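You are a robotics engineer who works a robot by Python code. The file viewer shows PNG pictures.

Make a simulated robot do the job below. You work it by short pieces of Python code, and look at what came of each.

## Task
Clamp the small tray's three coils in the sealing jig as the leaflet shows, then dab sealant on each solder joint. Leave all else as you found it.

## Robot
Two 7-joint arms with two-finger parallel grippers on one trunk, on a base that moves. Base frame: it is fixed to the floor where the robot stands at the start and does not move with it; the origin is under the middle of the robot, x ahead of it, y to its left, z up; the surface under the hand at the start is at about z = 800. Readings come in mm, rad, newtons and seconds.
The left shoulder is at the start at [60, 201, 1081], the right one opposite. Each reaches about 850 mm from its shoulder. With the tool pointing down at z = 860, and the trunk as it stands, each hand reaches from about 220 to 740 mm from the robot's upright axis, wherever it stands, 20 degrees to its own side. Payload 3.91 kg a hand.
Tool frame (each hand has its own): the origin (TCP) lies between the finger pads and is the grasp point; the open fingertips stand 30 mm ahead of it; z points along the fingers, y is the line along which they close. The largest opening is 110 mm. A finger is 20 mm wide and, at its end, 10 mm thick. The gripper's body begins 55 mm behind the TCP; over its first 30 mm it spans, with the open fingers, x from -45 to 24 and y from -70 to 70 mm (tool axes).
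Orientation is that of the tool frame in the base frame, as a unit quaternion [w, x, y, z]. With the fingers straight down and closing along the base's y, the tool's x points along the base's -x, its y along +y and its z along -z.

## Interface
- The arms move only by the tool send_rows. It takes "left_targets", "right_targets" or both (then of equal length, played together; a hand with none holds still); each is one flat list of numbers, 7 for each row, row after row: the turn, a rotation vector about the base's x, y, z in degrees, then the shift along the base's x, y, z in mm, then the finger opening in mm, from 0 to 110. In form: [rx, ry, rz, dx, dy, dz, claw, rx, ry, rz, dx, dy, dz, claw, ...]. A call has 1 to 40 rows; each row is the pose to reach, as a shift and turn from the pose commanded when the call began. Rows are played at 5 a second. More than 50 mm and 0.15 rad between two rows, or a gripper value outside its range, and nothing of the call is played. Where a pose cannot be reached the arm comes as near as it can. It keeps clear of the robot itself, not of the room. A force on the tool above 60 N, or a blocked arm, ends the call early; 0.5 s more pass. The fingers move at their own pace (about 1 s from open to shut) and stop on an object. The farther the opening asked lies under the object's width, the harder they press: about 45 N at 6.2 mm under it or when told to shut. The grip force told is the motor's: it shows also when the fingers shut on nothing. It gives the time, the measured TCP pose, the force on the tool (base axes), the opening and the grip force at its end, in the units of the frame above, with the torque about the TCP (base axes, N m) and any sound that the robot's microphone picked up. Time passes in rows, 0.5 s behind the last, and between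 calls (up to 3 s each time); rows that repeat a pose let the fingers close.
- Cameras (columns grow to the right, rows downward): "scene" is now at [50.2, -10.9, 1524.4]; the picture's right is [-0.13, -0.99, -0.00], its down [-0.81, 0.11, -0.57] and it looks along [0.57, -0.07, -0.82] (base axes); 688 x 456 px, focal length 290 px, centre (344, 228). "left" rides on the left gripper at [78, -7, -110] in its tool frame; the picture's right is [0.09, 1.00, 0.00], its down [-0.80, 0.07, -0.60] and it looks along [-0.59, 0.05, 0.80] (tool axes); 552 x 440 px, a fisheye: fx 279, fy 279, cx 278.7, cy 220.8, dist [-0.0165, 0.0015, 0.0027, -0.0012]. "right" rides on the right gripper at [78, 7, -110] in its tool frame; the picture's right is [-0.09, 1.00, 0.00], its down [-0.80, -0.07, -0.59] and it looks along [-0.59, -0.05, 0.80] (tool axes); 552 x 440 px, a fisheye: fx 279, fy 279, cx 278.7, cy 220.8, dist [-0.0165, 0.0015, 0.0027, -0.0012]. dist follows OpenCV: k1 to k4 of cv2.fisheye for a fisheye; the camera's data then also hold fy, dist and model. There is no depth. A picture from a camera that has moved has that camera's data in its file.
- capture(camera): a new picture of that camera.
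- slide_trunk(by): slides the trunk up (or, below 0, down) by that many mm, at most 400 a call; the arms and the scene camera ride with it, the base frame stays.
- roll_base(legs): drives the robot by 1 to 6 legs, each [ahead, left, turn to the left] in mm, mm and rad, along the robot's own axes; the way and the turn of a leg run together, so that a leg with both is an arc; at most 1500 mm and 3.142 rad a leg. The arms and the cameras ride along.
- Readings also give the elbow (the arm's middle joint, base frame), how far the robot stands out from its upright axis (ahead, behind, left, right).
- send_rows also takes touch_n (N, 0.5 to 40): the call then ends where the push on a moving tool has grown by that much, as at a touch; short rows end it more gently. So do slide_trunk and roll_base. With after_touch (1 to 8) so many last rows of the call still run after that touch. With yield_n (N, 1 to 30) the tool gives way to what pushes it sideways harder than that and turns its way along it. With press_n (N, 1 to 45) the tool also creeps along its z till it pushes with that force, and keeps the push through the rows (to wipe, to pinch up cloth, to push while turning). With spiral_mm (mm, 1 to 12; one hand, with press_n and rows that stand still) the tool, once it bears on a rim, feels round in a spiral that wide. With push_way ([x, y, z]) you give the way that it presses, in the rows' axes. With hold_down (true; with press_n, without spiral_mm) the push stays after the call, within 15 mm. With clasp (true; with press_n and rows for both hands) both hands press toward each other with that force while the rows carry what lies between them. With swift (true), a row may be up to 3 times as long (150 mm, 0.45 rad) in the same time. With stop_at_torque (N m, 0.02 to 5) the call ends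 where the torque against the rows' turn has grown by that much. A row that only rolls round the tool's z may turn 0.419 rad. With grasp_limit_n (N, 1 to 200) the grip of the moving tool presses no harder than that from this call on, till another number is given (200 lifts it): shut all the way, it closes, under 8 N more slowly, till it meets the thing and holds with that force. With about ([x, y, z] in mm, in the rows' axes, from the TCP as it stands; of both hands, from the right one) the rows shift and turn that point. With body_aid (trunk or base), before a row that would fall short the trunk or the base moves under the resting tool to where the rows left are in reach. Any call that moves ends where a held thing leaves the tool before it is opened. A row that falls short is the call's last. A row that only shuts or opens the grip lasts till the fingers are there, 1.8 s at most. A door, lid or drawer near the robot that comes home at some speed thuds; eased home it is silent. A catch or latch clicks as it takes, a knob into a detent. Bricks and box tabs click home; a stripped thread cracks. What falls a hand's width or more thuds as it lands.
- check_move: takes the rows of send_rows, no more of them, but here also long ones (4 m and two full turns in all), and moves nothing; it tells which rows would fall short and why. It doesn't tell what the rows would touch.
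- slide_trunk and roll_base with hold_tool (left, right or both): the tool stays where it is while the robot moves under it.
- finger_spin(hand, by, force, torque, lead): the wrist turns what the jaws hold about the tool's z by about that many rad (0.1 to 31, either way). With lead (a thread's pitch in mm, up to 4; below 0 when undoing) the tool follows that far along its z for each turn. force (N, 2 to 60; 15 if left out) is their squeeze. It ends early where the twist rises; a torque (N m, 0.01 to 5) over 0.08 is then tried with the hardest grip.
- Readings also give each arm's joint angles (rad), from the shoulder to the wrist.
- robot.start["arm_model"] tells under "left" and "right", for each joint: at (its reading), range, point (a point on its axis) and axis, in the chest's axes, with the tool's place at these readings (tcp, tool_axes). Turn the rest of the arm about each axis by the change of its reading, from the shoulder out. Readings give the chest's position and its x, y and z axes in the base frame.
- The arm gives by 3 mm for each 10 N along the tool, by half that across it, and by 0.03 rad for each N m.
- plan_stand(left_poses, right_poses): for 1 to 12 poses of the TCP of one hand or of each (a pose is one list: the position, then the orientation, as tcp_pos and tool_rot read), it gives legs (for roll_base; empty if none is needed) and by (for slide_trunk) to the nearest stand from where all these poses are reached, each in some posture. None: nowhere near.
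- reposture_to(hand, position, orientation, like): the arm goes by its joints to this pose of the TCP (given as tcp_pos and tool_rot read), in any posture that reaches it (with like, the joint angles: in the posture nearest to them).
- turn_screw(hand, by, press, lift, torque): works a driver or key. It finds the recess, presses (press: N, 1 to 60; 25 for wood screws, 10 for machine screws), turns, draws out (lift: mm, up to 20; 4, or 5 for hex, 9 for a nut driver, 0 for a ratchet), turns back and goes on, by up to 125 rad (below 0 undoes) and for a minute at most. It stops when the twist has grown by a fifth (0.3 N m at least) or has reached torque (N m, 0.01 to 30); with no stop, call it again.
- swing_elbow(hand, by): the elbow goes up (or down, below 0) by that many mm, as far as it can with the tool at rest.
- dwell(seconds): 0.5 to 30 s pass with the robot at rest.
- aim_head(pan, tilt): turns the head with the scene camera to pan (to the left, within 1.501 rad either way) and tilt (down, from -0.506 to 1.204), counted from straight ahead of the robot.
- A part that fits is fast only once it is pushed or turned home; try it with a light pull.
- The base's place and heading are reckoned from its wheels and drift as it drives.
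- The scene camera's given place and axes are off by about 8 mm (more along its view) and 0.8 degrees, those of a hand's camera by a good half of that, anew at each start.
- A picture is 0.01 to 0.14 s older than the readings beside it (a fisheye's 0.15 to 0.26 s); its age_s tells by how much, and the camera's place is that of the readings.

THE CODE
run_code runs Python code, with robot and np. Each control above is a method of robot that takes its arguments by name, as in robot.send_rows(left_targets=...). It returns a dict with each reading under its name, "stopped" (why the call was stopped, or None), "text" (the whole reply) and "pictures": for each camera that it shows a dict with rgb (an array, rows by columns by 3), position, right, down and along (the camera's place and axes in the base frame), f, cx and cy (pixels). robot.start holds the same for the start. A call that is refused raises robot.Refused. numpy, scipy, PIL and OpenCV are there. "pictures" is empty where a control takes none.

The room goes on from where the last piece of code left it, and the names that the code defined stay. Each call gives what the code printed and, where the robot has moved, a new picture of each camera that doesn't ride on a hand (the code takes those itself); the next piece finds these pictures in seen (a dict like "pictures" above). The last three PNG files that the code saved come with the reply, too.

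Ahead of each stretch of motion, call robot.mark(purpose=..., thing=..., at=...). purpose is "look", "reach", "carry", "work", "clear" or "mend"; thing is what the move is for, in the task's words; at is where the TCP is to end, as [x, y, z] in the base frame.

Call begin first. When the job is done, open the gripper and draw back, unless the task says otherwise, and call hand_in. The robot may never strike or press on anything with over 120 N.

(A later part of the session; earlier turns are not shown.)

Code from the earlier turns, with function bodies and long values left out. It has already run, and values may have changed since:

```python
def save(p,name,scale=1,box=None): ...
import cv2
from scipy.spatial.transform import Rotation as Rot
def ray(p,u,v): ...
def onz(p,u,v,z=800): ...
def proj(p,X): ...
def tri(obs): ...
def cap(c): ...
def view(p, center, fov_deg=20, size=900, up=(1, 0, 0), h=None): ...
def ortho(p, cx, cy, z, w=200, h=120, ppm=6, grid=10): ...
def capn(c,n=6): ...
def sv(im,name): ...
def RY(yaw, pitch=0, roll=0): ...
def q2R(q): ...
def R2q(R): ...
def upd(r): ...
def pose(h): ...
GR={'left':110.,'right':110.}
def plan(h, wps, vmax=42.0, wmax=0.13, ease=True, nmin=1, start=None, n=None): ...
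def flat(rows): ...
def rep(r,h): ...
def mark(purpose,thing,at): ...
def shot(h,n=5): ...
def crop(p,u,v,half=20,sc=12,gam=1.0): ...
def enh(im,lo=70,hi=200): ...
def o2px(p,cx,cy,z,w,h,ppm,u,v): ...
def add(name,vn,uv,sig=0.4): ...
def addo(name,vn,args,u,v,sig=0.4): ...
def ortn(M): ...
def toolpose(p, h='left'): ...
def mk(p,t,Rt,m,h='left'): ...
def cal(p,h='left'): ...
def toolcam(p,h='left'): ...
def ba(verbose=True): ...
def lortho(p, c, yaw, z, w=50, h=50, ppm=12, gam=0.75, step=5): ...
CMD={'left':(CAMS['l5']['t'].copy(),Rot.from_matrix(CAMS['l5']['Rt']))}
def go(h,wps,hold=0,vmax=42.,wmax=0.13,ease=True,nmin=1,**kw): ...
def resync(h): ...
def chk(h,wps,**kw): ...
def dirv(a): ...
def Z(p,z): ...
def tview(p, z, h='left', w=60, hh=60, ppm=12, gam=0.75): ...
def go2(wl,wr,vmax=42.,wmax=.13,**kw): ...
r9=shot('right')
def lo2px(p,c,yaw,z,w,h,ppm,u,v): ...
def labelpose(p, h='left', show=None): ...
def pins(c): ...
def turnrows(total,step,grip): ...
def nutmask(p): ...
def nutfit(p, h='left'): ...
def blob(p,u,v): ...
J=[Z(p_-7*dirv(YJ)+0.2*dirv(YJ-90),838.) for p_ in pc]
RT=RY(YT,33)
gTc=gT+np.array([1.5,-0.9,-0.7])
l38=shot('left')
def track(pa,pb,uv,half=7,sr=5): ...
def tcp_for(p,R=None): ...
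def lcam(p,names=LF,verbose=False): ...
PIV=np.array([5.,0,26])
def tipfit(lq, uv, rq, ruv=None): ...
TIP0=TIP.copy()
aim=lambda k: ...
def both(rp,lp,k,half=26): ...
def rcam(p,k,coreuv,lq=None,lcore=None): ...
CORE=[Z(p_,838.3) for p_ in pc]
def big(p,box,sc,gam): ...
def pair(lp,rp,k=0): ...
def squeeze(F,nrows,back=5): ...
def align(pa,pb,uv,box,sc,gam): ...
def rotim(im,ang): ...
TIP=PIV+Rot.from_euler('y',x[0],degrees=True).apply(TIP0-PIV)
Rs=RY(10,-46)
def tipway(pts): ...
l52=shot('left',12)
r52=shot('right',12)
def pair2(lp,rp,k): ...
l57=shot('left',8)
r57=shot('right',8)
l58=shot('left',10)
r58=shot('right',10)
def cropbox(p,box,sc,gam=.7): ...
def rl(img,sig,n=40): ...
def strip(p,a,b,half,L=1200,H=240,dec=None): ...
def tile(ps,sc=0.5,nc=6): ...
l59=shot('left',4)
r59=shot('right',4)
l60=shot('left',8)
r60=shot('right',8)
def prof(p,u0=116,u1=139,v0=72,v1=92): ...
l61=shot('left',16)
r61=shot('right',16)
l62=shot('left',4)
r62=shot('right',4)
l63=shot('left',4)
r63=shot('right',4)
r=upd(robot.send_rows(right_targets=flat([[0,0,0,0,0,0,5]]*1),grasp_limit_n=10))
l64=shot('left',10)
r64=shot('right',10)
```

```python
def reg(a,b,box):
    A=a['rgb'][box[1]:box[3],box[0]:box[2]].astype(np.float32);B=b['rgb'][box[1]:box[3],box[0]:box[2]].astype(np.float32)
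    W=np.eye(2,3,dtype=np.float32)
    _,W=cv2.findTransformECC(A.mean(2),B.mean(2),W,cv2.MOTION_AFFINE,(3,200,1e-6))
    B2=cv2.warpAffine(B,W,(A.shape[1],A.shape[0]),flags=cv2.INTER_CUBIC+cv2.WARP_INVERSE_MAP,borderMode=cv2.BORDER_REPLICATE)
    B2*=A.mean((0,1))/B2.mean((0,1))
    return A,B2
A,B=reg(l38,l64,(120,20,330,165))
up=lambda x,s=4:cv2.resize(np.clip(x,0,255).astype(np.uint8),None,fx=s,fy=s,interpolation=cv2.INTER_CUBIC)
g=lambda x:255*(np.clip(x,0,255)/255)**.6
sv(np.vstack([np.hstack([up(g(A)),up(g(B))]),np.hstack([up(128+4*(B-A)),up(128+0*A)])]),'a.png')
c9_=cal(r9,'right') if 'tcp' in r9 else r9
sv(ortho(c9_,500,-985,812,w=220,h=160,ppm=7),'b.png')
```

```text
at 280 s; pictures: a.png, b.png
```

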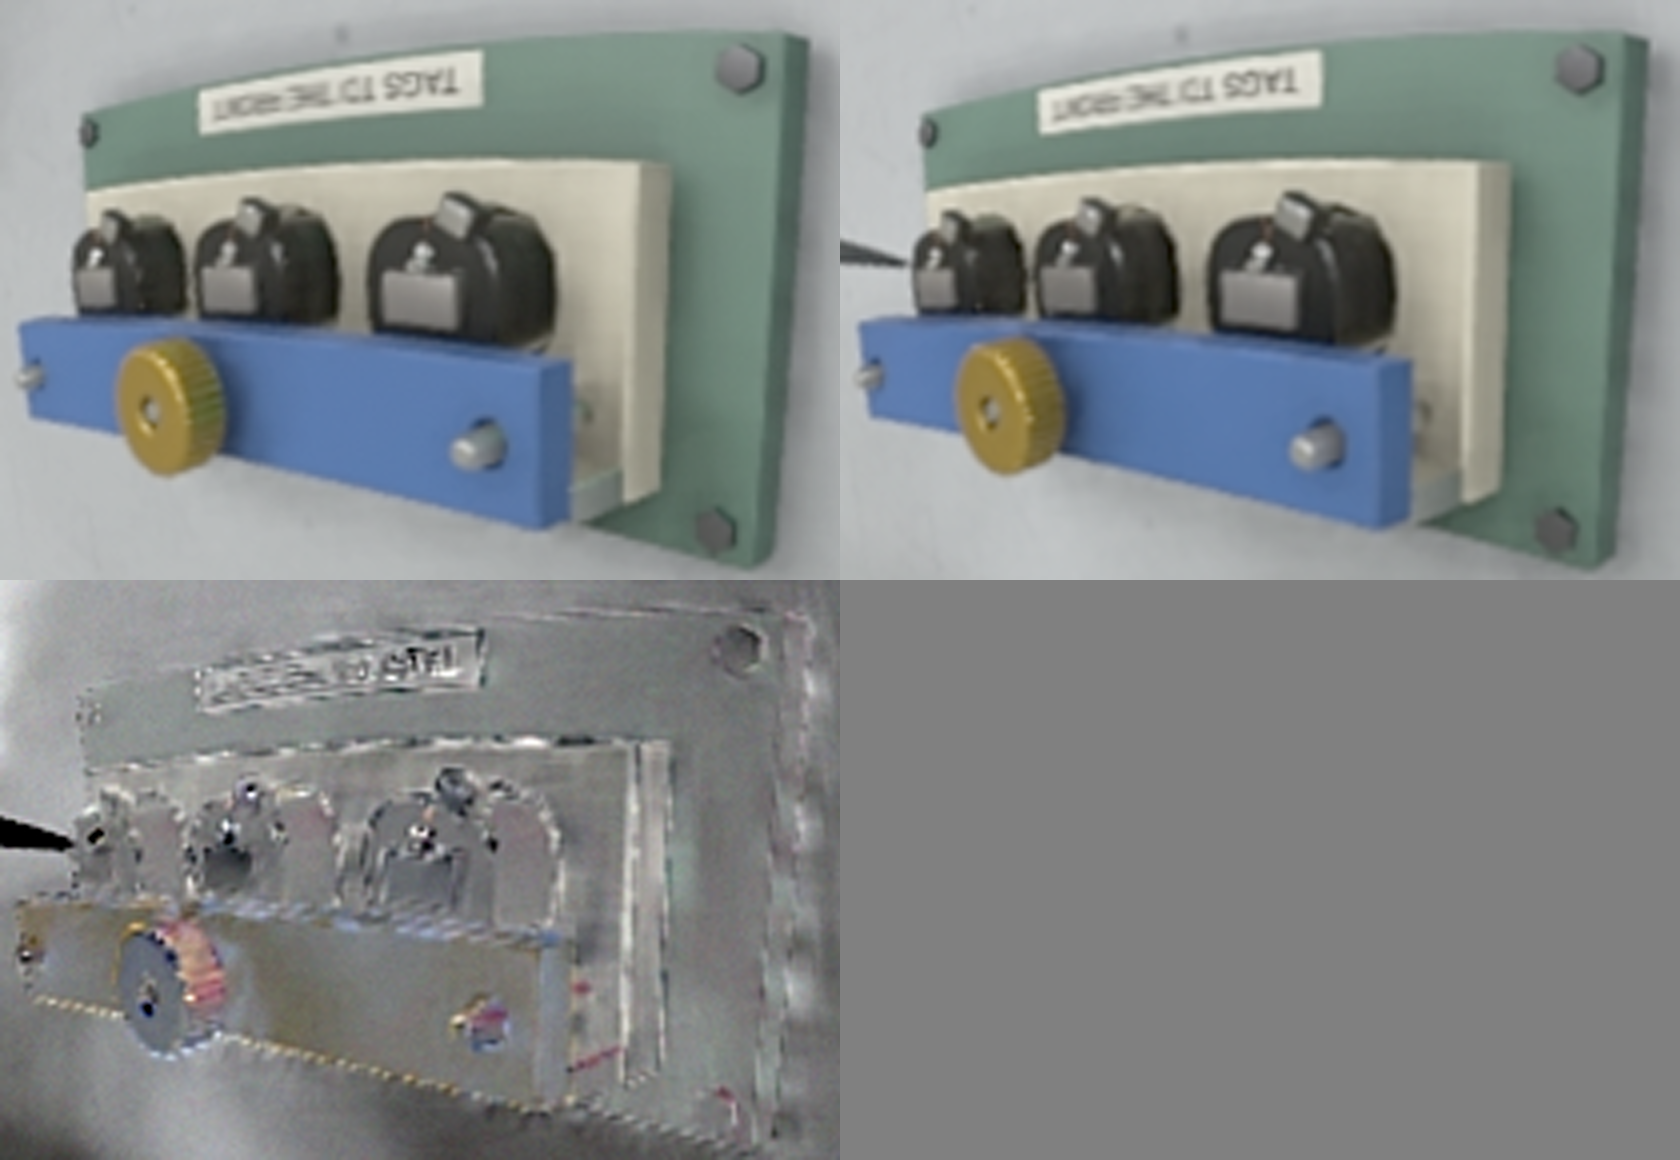

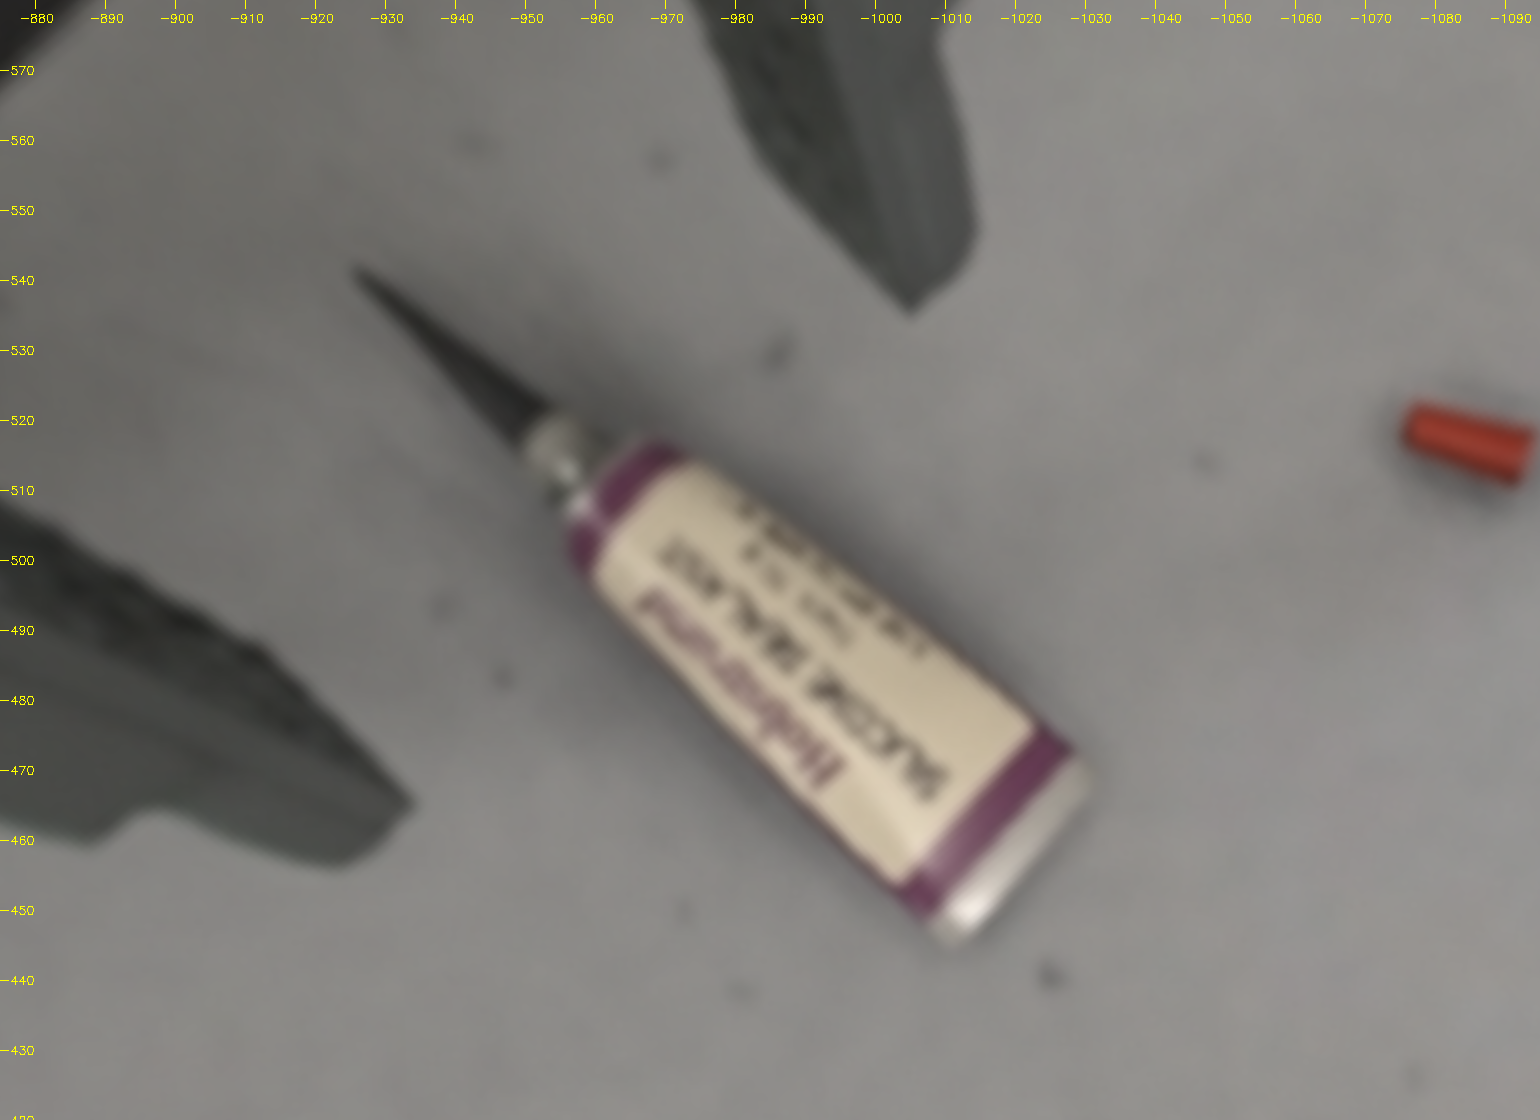

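```python
sv(np.vstack([pair2(l57,r57,2),pair2(l64,r64,2)]),'a.png')
sv(np.hstack([crop(r57,287,248,22,14,.6),crop(r64,287,248,22,14,.6)]),'b.png')
lq=lcam(l64,verbose=True)
print(CORE, proj(lq,CORE[2]),proj(lq,J[2]))
for d in ([1,0,0],[0,1,0],[0,0,1]):
    print(d,proj(lq,J[2]+d)-proj(lq,J[2]), proj(cal(r64,'right'),J[2]+d)-proj(cal(r64,'right'),J[2]))
```

```text
[ 0.39  0.1  -0.83 -0.    0.   -0.  ] [0.76 0.09 0.34 0.08 1.73 0.28 0.06 0.14 0.43 0.43]
[array([ 556.4 , -682.41,  838.3 ]), array([ 560.7 , -738.11,  838.3 ]), array([ 565.  , -793.82,  838.3 ])] [[142.    91.12]] [[141.5   84.17]]
[1, 0, 0] [[0.05 0.98]] [[-0.13  1.19]]
[0, 1, 0] [[0.49 0.05]] [[1.2  0.12]]
[0, 0, 1] [[-0.88  0.2 ]] [[-0.03 -0.1 ]]
at 280 s; pictures: a.png, b.png
```

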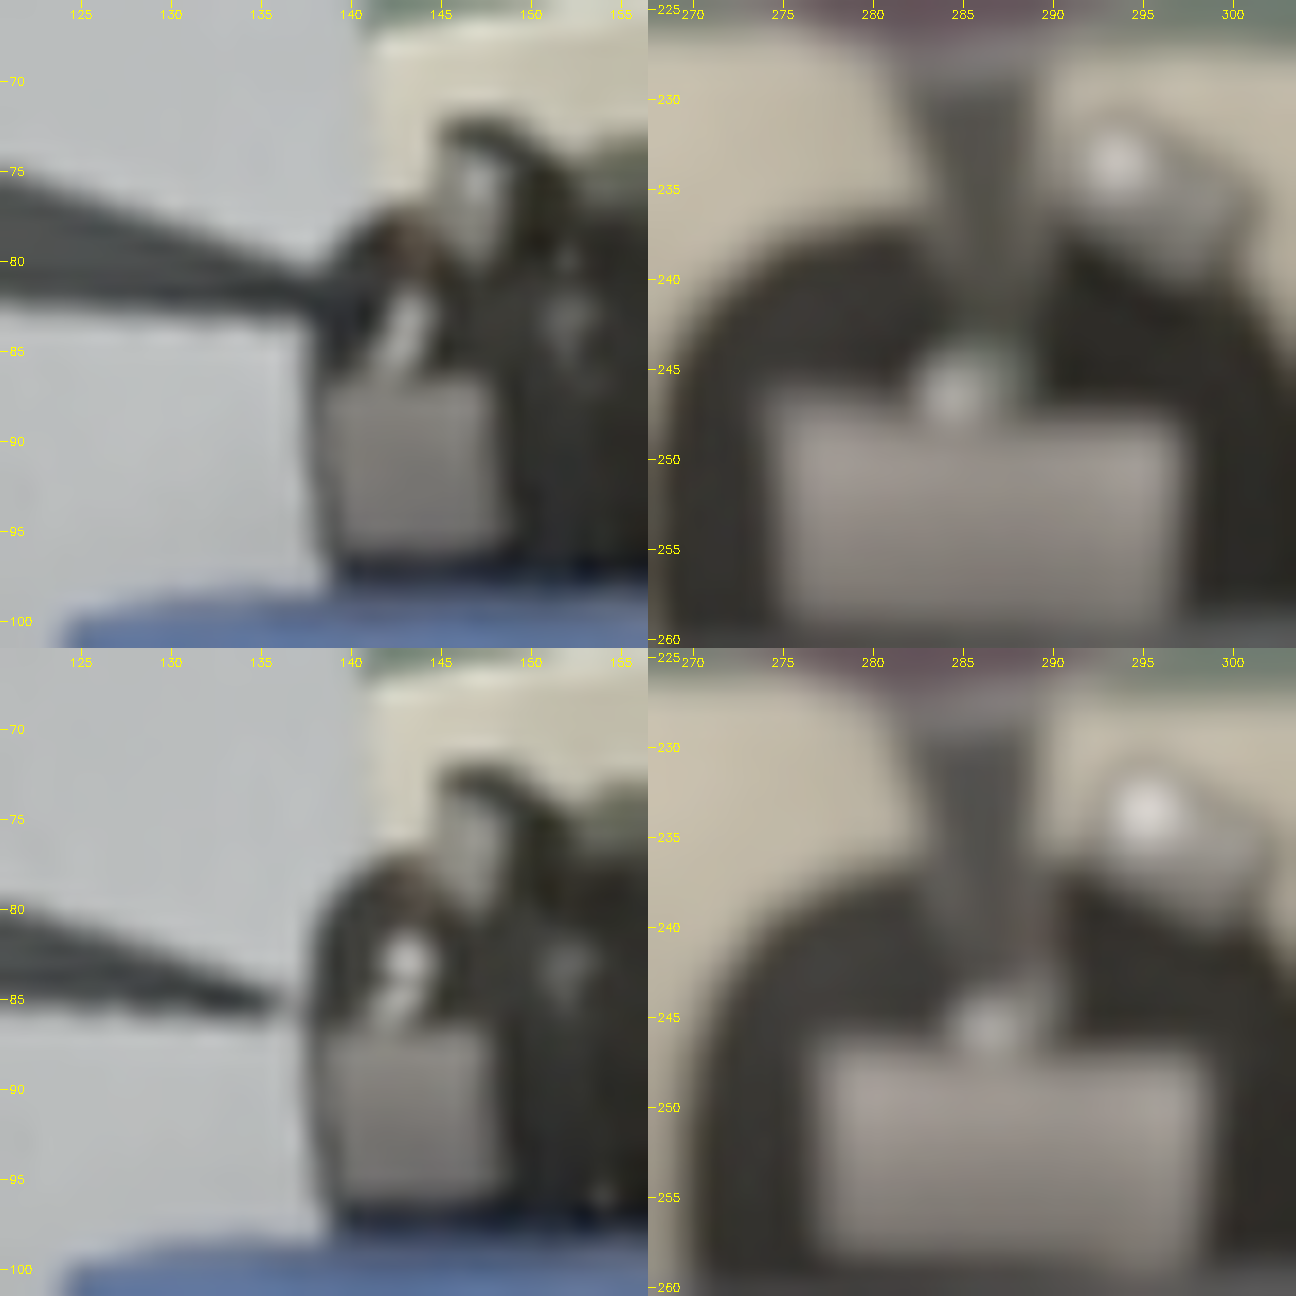

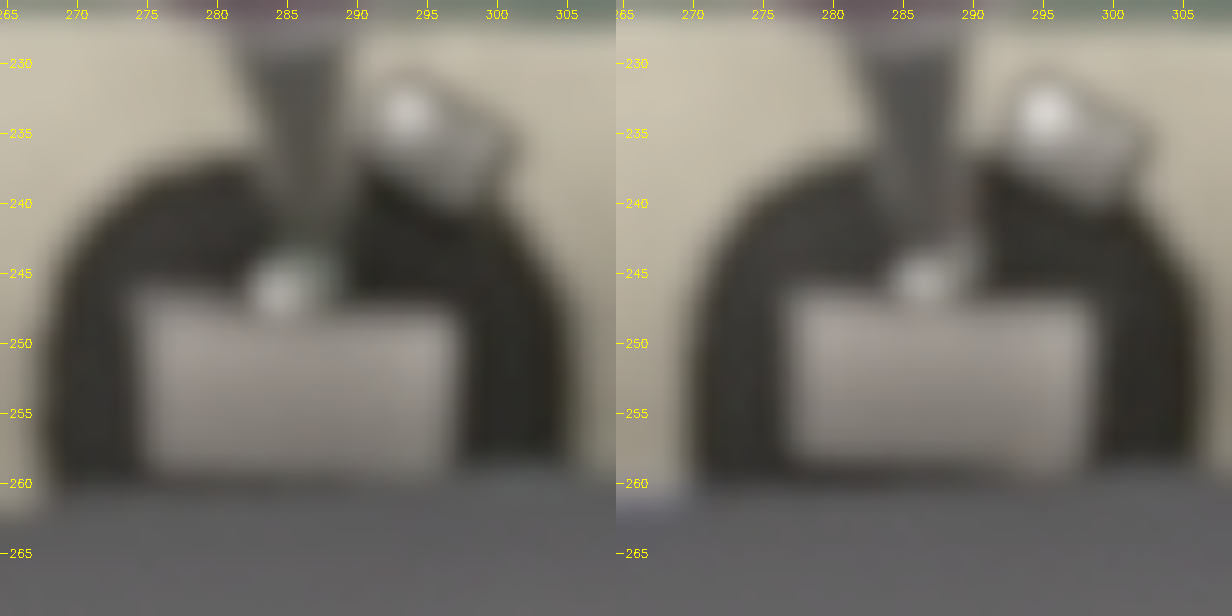

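```python
tgt=np.array([553.0,-796.5,927.8])
mark('work','sealant on the far solder joint: nozzle to the joint and squeeze',tgt)
go('right',[(tgt,Rs,5)],hold=1,vmax=4,touch_n=2)
l65=shot('left',6); r65=shot('right',6)
sv(pair2(l65,r65,2),'a.png')
for n in ('l57','l64','l65'): print(n,prof(globals()[n]))
```

```text
right t 281.5 pos [ 550.7 -797.2  928.2] yaw 9.9 zaxis [-0.71, -0.123, -0.694] F [0.1, -0.7, 0.8] M [0.05, 0.01, 0.01] w 30.0 gf 11.7 stopped None
   ["right joints allow a turn about the tool's z of: [3.84, -3.142]"]
   meas-cmd [-2.3 -0.7  0.4] [ 0.09  0.09 -0.07]
l57 [7.67 7.62 7.49 7.58 7.38 7.09 7.   6.83 6.47 6.23 6.01 5.69 5.53 5.21 4.94 4.9  4.74 4.23 3.94 3.91 3.6  4.9  8.39]
l64 [6.84 6.61 6.22 5.95 5.74 5.52 5.44 5.25 4.86 4.69 4.52 4.09 3.98 3.8  3.39 3.1  2.93 2.67 2.3  1.96 1.15 2.13 7.28]
l65 [8.24 7.89 7.88 7.44 7.03 7.15 6.75 6.45 6.37 5.96 5.7  5.61 5.27 5.03 4.93 4.81 4.29 4.1  4.15 3.73 3.3  4.24 7.93]
at 281 s; pictures: scene, a.png
```

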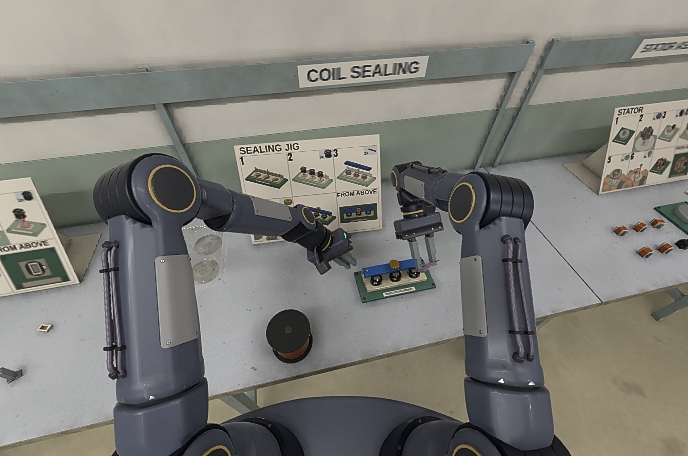

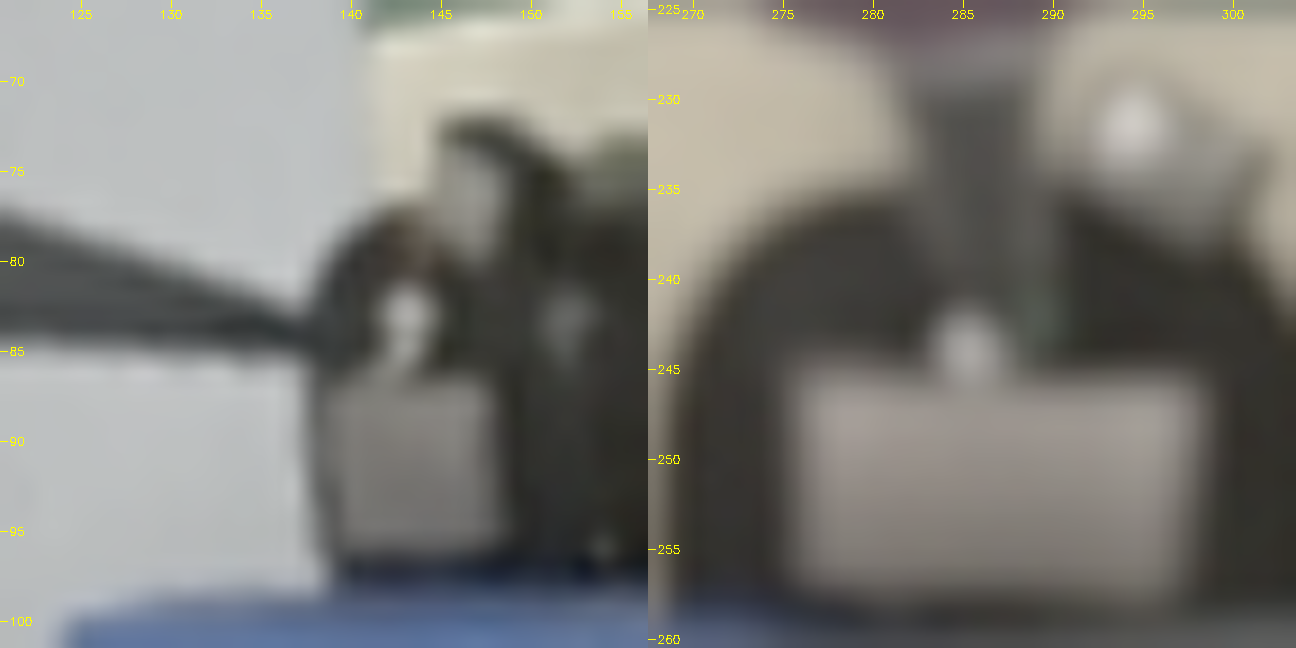

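```python
mark('work','sealant on the far solder joint: squeeze the tube',CMD['right'][0])
r=upd(robot.send_rows(right_targets=flat([[0,0,0,0,0,0,0]]*8),grasp_limit_n=200));rep(r,'right')
l66=shot('left',4); r66=shot('right',4)
def jb(p,k=2):
    u=proj(lcam(p),J[k])[0];u0,v0=int(round(u[0])),int(round(u[1]))
    a=p['rgb'][v0-4:v0+2,u0-1:u0+5].astype(float).mean(2);return a.max(),a.mean()
print(jb(l65),jb(l66))
if jb(l66)[0]>.6*jb(l65)[0]:
    r=upd(robot.dwell(seconds=3.5));rep(r,'right')
l67=shot('left',4); r67=shot('right',4)
r=upd(robot.send_rows(right_targets=flat([[0,0,0,0,0,0,5]]*1),grasp_limit_n=10));rep(r,'right')
l68=shot('left',8); r68=shot('right',8)
print(jb(l67),jb(l68))
sv(np.vstack([np.hstack([cropbox(p,(126,70,154,96),14,.6) for p in (l65,l66,l67,l68)]),np.hstack([cropbox(p,(274,226,302,254),14,.6) for p in (r65,r66,r67,r68)])]),'a.png')
```

```text
right t 283.4 pos [ 550.8 -797.3  928.4] yaw 9.8 zaxis [-0.711, -0.12, -0.693] F [-0.4, -0.3, 0.5] M [0.01, 0.0, 0.0] w 29.5 gf 42.2 stopped None
   ["right joints allow a turn about the tool's z of: [3.84, -3.142]"]
(np.float64(129.66666666666666), np.float64(45.24999999999999)) (np.float64(122.66666666666667), np.float64(43.824074074074076))
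right t 286.9 pos [ 550.8 -797.3  928.4] yaw 9.8 zaxis [-0.711, -0.12, -0.693] F [1.1, 0.0, -1.2] M [0.01, -0.03, 0.0] w 29.5 gf 41.8 stopped None
right t 287.7 pos [ 550.9 -797.5  928.6] yaw 9.9 zaxis [-0.707, -0.121, -0.697] F [-0.4, -0.7, -0.9] M [-0.02, 0.0, 0.01] w 30.0 gf 11.9 stopped None
   ["right joints allow a turn about the tool's z of: [3.84, -3.142]"]
(np.float64(103.66666666666667), np.float64(40.77777777777778)) (np.float64(121.0), np.float64(43.342592592592595))
at 288 s; pictures: scene, a.png
```

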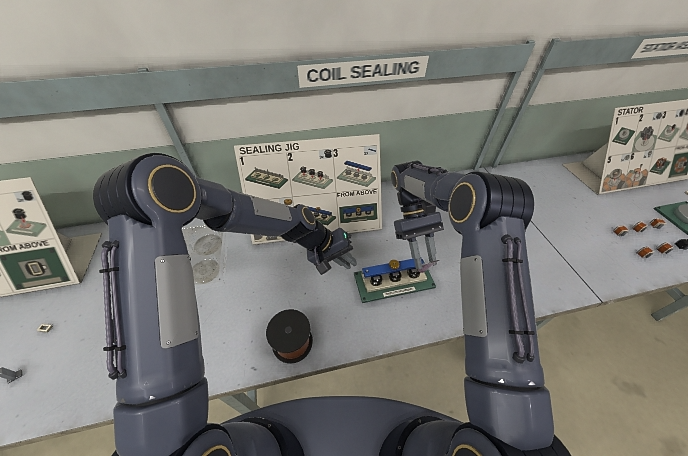

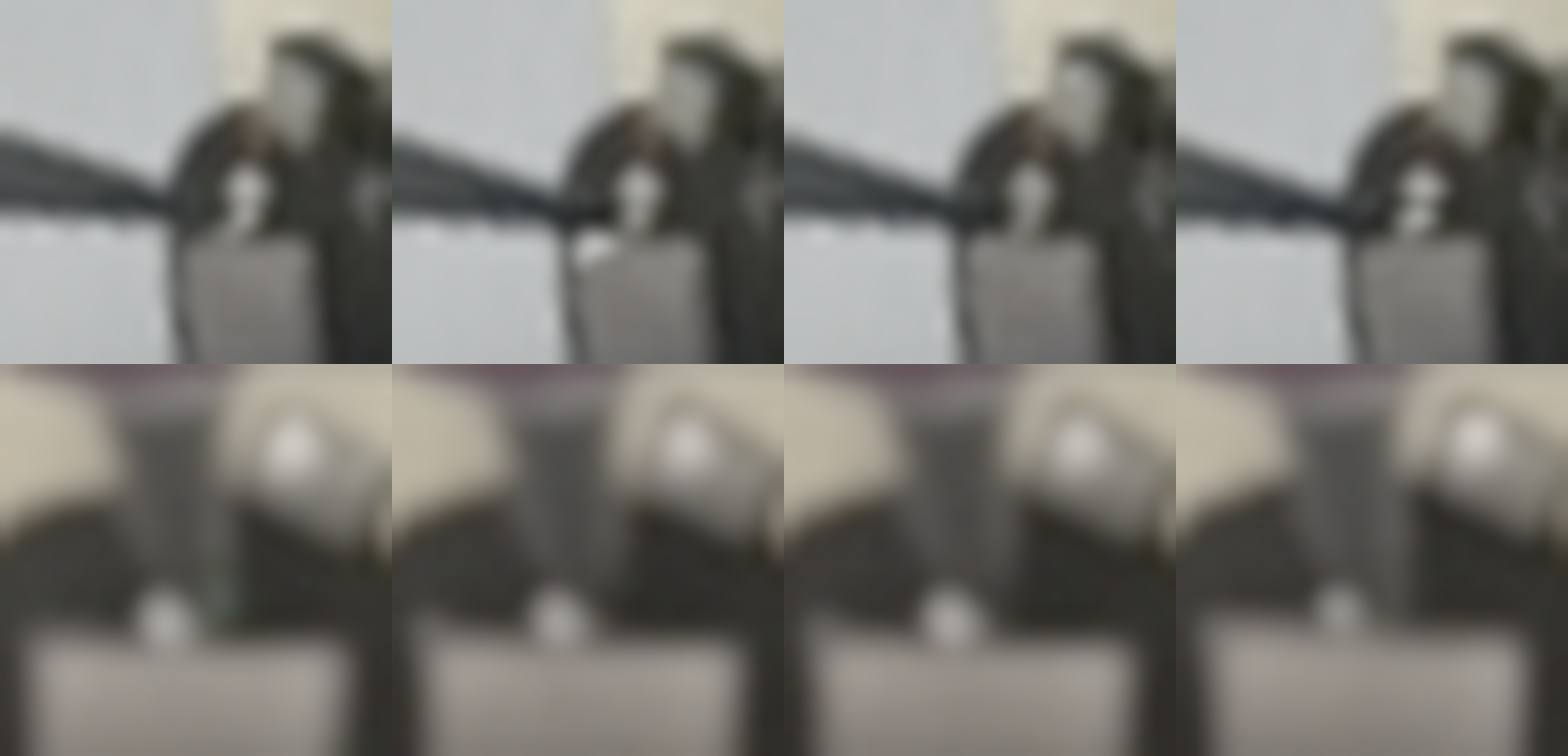

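```python
p0=CMD['right'][0]
wps=[(p0+[-6,-6,22],Rs,5),(np.array([515,-900,935.]),RY(30,-6),5),(gTc+[0,0,32],RT,5),(gTc,RT,5)]
chk('right',wps)
rows=plan('right',wps,start=CMD['right'])
for rw in rows:
    R_=Rot.from_rotvec(np.radians(rw[:3]))*CMD['right'][1];P_=p0+rw[3:6]
    print(P_.round(0),'tip',(P_+R_.apply(TIP)).round(0),'tail',(P_+R_.apply(TIP+123*np.array([.925,0,-.379]))).round(0),'cam',(P_+R_.apply([78,7,-110])).round(0))
```

```text
19 rows
every row is in reach
[ 547. -802.  950.] tip [ 555. -801.  861.] tail [ 510. -809.  975.] cam [ 571. -791. 1082.]
[ 538. -820.  949.] tip [ 544. -819.  860.] tail [ 503. -831.  975.] cam [ 563. -805. 1080.]
[ 530. -846.  945.] tip [ 533. -845.  856.] tail [ 497. -861.  973.] cam [ 556. -827. 1077.]
[ 523. -873.  941.] tip [ 523. -872.  852.] tail [ 492. -892.  969.] cam [ 549. -850. 1071.]
[ 517. -895.  936.] tip [ 515. -895.  847.] tail [ 489. -917.  965.] cam [ 543. -868. 1066.]
[ 512. -909.  932.] tip [ 515. -903.  843.] tail [ 484. -933.  958.] cam [ 531. -888. 1064.]
[ 508. -921.  929.] tip [ 519. -908.  841.] tail [ 478. -948.  950.] cam [ 514. -912. 1063.]
[ 504. -933.  925.] tip [ 522. -913.  840.] tail [ 472. -962.  941.] cam [ 498. -935. 1060.]
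[ 500. -945.  922.] tip [ 525. -917.  841.] tail [ 467. -975.  933.] cam [ 482. -958. 1055.]
[ 496. -956.  918.] tip [ 528. -921.  843.] tail [ 463. -987.  924.] cam [ 467. -981. 1048.]
[ 493. -965.  914.] tip [ 531. -924.  845.] tail [ 460. -997.  914.] cam [  452. -1002.  1038.]
[ 489. -974.  910.] tip [ 533. -927.  848.] tail [  457. -1006.   903.] cam [  439. -1021.  1026.]
[ 487. -982.  904.] tip [ 535. -929.  851.] tail [  456. -1013.   892.] cam [  427. -1039.  1011.]
[ 485. -988.  897.] tip [ 537. -931.  853.] tail [  455. -1019.   880.] cam [  416. -1055.   993.]
[ 483. -993.  889.] tip [ 538. -932.  855.] tail [  456. -1022.   867.] cam [  407. -1068.   972.]
[ 482. -996.  879.] tip [ 539. -932.  856.] tail [  457. -1024.   852.] cam [  400. -1078.   948.]
[ 481. -998.  868.] tip [ 540. -932.  855.] tail [  459. -1023.   836.] cam [  395. -1086.   922.]
[ 481. -998.  848.] tip [ 540. -931.  839.] tail [  460. -1022.   816.] cam [  393. -1088.   898.]
[ 481. -998.  832.] tip [ 540. -931.  822.] tail [  460. -1022.   799.] cam [  393. -1088.   881.]
at 288 s; pictures: scene
```

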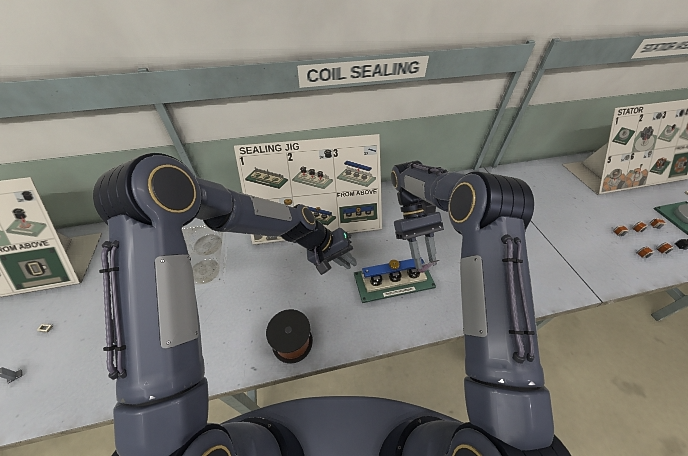

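```python
def go_soft(h,wps,tail,hold=0,**kw):
    # flowing path through wps, then a few short rows (pos,R,grip) to land softly
    rows=plan(h,wps,start=CMD[h],ease=True)
    p0,r0=CMD[h]
    ex=[np.r_[np.degrees((R_*r0.inv()).as_rotvec()),np.array(p_)-p0,g_] for p_,R_,g_ in tail]
    rows=np.vstack([rows]+ex+[ex[-1]]*hold)
    r=upd(robot.send_rows(**{h+'_targets':flat(rows)},**kw));GR[h]=tail[-1][2];rep(r,h)
    if r['stopped']: resync(h)
    else:
        CMD[h]=(np.array(tail[-1][0],float),tail[-1][1]);print('   meas-cmd',pose(h)[0]-CMD[h][0])
    return r
mark('mend','sealant tube: lay it down to grip it anew on its belly',gTc)
wps=[(p0+[-6,-6,22],Rs,5),(np.array([515,-900,938.]),RY(30,-6),5),(gTc+[0,0,34],RT,5),(gTc+[0,0,9],RT,5)]
r=go_soft('right',wps,[(gTc+[0,0,3],RT,5),(gTc,RT,5)])
r69=shot('right',3)
sv(big(r69,(180,80,380,280),5,.7),'a.png')
```

```text
right t 292.7 pos [  478.7 -1000.4   832.6] yaw 48.8 zaxis [0.354, 0.413, -0.839] F [0.3, 0.0, -0.5] M [-0.01, 0.02, -0.01] w 30.0 gf 11.9 stopped None
   ["right joints allow a turn about the tool's z of: [5.585, -1.92]"]
   meas-cmd [-2.49 -2.45  1.  ]
at 293 s; pictures: scene, a.png
```

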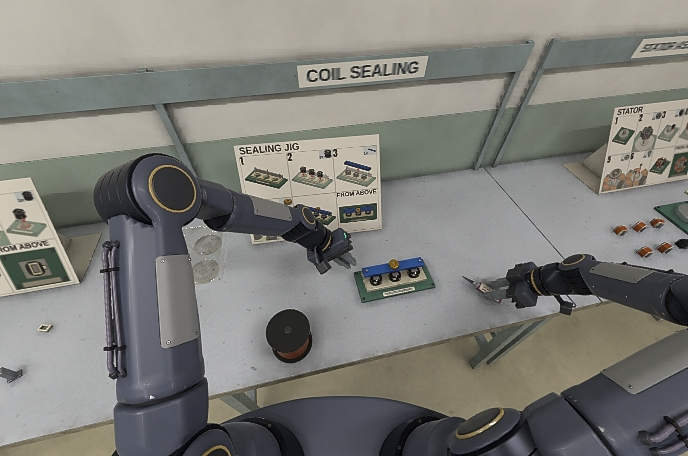

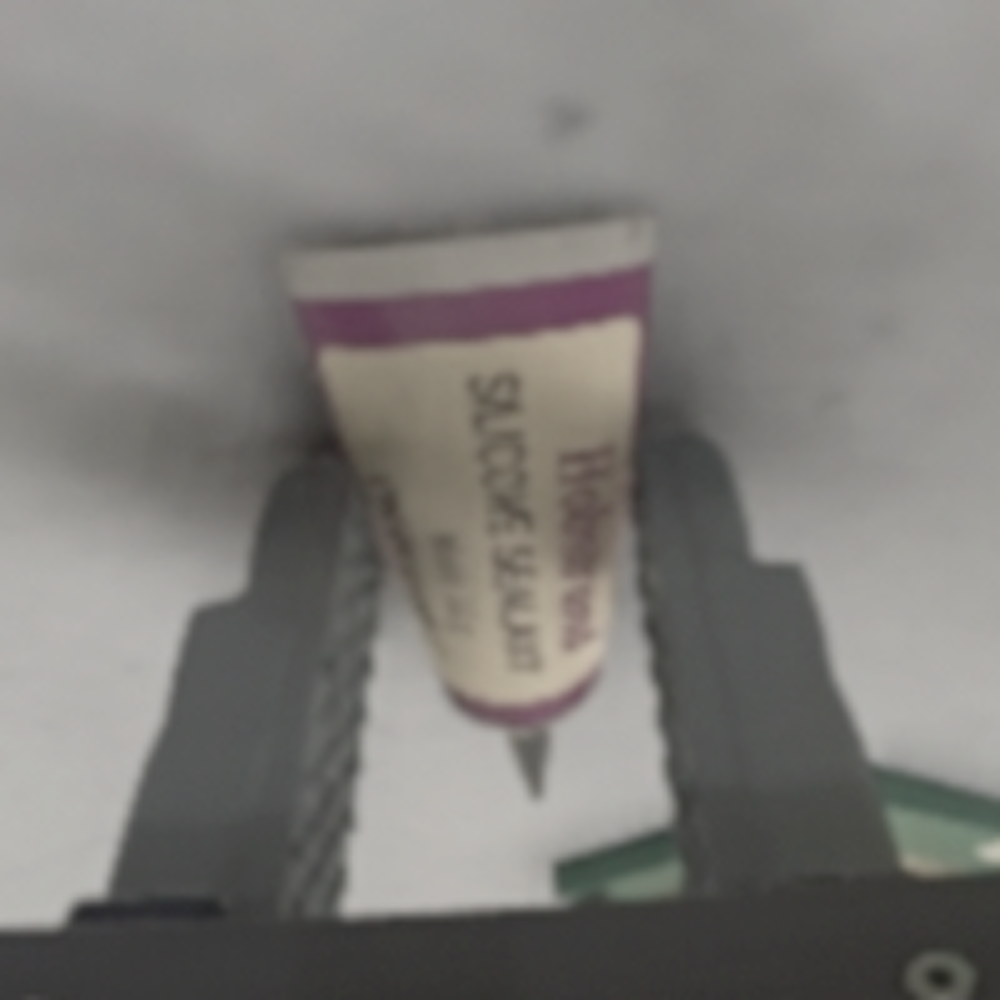

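```python
hd=np.array([np.cos(np.radians(48.8)),np.sin(np.radians(48.8)),0])
gT2=np.array([478.7,-1000.4,831.8])+22*hd+[1.3,0.6,0]
mark('mend','sealant tube: grip it anew on its belly',gT2)
d=gT2-CMD['right'][0]
rows=[[0,0,0,0,0,0,38]]*2+[[0,0,0,*(d*f+[0,0,z]),38] for f,z in ((.3,1),(.75,1),(1,0))]+[[0,0,0,*d,38]]
r=upd(robot.send_rows(right_targets=flat(rows)));rep(r,'right');CMD['right']=(gT2,RT);GR['right']=38
r70=shot('right',4)
sv(big(r70,(180,40,380,280),4,.7),'a.png')
```

```text
right t 294.6 pos [ 493.7 -982.6  833. ] yaw 48.9 zaxis [0.355, 0.416, -0.838] F [0.5, -0.2, 0.3] M [0.05, -0.02, -0.01] w 38.0 gf 0.1 stopped None
   ["right joints allow a turn about the tool's z of: [5.585, -1.92]"]
at 295 s; pictures: scene, a.png
```

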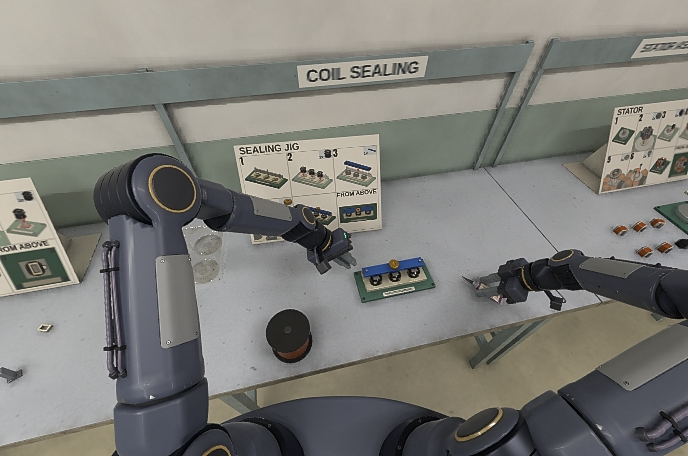

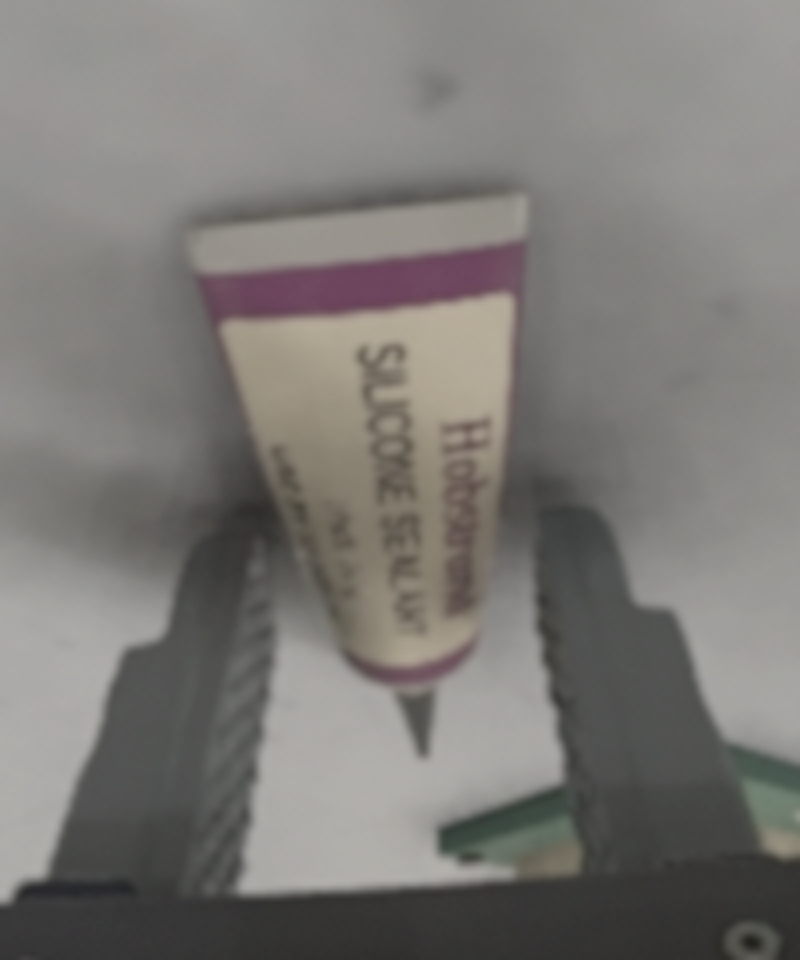

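```python
q=cal(r70,'right')
tip=onz(q,180+423/4-.5,40+760/4-.5,817.5);tl=onz(q,180+190/4-.5,40+230/4-.5,802);tr=onz(q,180+528/4-.5,40+194/4-.5,802)
P,R=pose('right')
print(tip,tl,tr,np.linalg.norm(tl-tr),'tool',R.inv().apply(tip-P),R.inv().apply((tl+tr)/2-P))
gT2=gT2+[0,0,-1.2]
mark('mend','sealant tube: grip it anew on its belly',gT2)
rows=[[0,0,0,0,0,-1.2,5]]*5
r=upd(robot.send_rows(right_targets=flat(rows),grasp_limit_n=7));rep(r,'right');CMD['right']=(gT2,RT);GR['right']=5
r71=shot('right',6)
sv(big(r71,(180,40,380,280),4,.7),'a.png')
```

```text
[ 540.44 -928.76  817.5 ] [  471.25 -1031.75   802.  ] [  445.75 -1009.97   802.  ] 33.53649280856227 tool [-51.26   0.04  51.93] [60.47  1.18 -2.41]
right t 295.9 pos [ 493.2 -982.8  831.2] yaw 48.8 zaxis [0.357, 0.412, -0.838] F [-0.3, 0.7, 1.1] M [-0.01, 0.02, 0.01] w 26.6 gf 6.2 stopped None
   ["right joints allow a turn about the tool's z of: [5.585, -1.92]"]
at 296 s; pictures: scene, a.png
```

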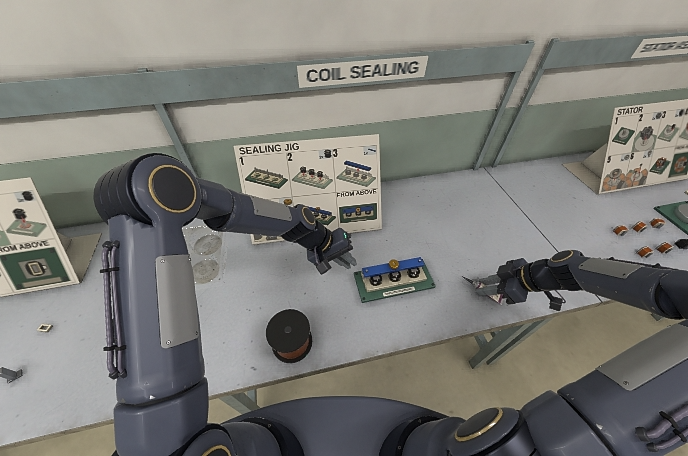

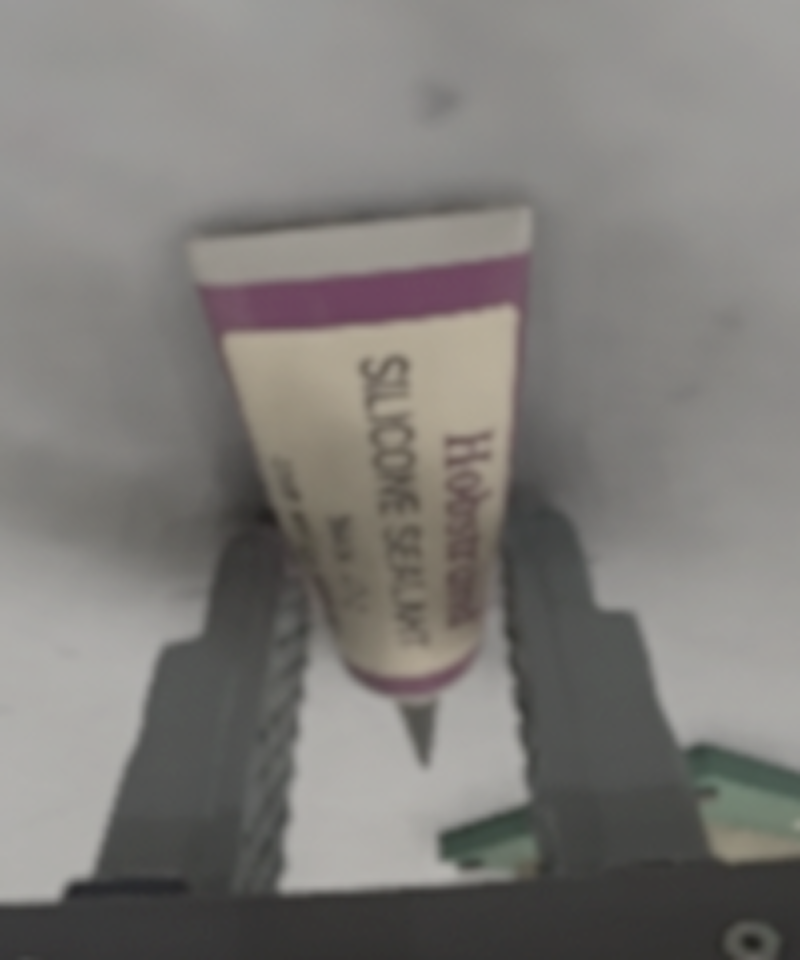

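```python
q=cal(r71,'right');P,R=pose('right')
tip=onz(q,180+425/4-.5,40+771/4-.5,817.5)
TIP_old=TIP.copy();TIP0_old=TIP0.copy();print('PIV',PIV)
TIP=R.inv().apply(tip-P);TIP0=TIP.copy();print(tip,TIP)
# with the old grip the tip stood 1 mm over the joint at TCP (550.7,-797.2,928.2)
JT2=np.array([550.7,-797.2,928.2])+Rs.apply(TIP_old);print('tip target (old model)',JT2)
tgt=tcp_for(JT2+[1.5,0,10],Rs);print(tgt)
wps=[(gT2+[0,0,34],RT,5),(np.array([522,-895,925.]),RY(30,-6),5),(tgt+[-4,-8,14],Rs,5),(tgt,Rs,5)]
rows=plan('right',wps,start=CMD['right'])
for rw in rows:
    R_=Rot.from_rotvec(np.radians(rw[:3]))*CMD['right'][1];P_=CMD['right'][0]+rw[3:6]
    print(P_.round(0),'tip',(P_+R_.apply(TIP)).round(0),'tail',(P_+R_.apply([60.5,1,-3])).round(0))
chk('right',wps)
```

```text
PIV [ 5.  0. 26.]
[ 541.3 -927.5  817.5] [-53.98   0.23  51.44]
tip target (old model) [ 558.24 -795.96  839.3 ]
[ 559.29 -796.27  923.86]
[ 494. -983.  856.] tip [ 543. -928.  843.] tail [  459. -1022.   826.]
[ 495. -983.  872.] tip [ 542. -929.  852.] tail [  457. -1023.   846.]
[ 495. -981.  882.] tip [ 541. -929.  853.] tail [  456. -1023.   863.]
[ 496. -977.  889.] tip [ 540. -929.  853.] tail [  455. -1020.   878.]
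[ 498. -973.  896.] tip [ 538. -928.  851.] tail [  455. -1016.   891.]
[ 499. -967.  901.] tip [ 536. -927.  850.] tail [  457. -1009.   904.]
[ 502. -959.  905.] tip [ 533. -924.  848.] tail [  459. -1001.   916.]
[ 504. -951.  909.] tip [ 531. -922.  846.] tail [ 462. -991.  927.]
[ 507. -942.  912.] tip [ 528. -918.  845.] tail [ 467. -980.  937.]
[ 510. -932.  915.] tip [ 525. -914.  844.] tail [ 472. -967.  946.]
[ 513. -922.  918.] tip [ 522. -910.  845.] tail [ 478. -954.  955.]
[ 517. -911.  921.] tip [ 519. -905.  846.] tail [ 485. -939.  964.]
[ 521. -899.  924.] tip [ 516. -900.  849.] tail [ 492. -923.  972.]
[ 525. -886.  927.] tip [ 519. -888.  853.] tail [ 496. -906.  976.]
[ 532. -866.  931.] tip [ 528. -867.  857.] tail [ 499. -883.  980.]
[ 540. -843.  935.] tip [ 538. -843.  860.] tail [ 504. -856.  982.]
[ 549. -819.  937.] tip [ 548. -819.  863.] tail [ 511. -828.  984.]
[ 556. -803.  937.] tip [ 556. -803.  863.] tail [ 516. -809.  983.]
[ 559. -796.  924.] tip [ 560. -796.  849.] tail [ 520. -802.  969.]
19 rows
every row is in reach
at 296 s; pictures: scene
```

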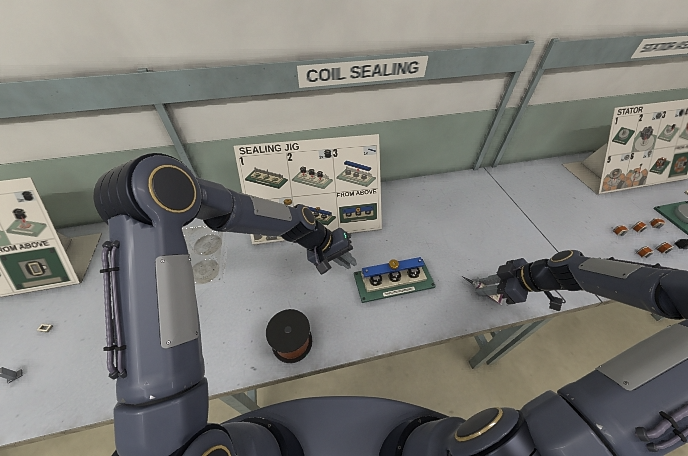

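```python
mark('carry','sealant tube to the far solder joint',tgt)
go('right',wps,hold=1)
l72=shot('left',8); r72=shot('right',8)
sv(big(l72,(10,40,270,130),5,.7),'a.png')
sv(big(r72,(200,60,380,280),4,.7),'b.png')
u=proj(lcam(l72),J[2])[0]
sv(np.hstack([crop(l72,int(u[0])-5,int(u[1]),18,18,.6),crop(r72,286,236,18,18,.6)]),'c.png')
```

```text
right t 300.6 pos [ 558.2 -796.3  925.2] yaw 9.9 zaxis [-0.707, -0.123, -0.697] F [-0.3, 0.2, 0.3] M [0.0, -0.01, 0.01] w 26.2 gf 5.8 stopped None
   ["right joints allow a turn about the tool's z of: [3.84, -3.142]"]
   meas-cmd [-1.09 -0.03  1.34] [ 0.12 -0.17 -0.08]
at 301 s; pictures: scene, a.png, b.png, c.png
```

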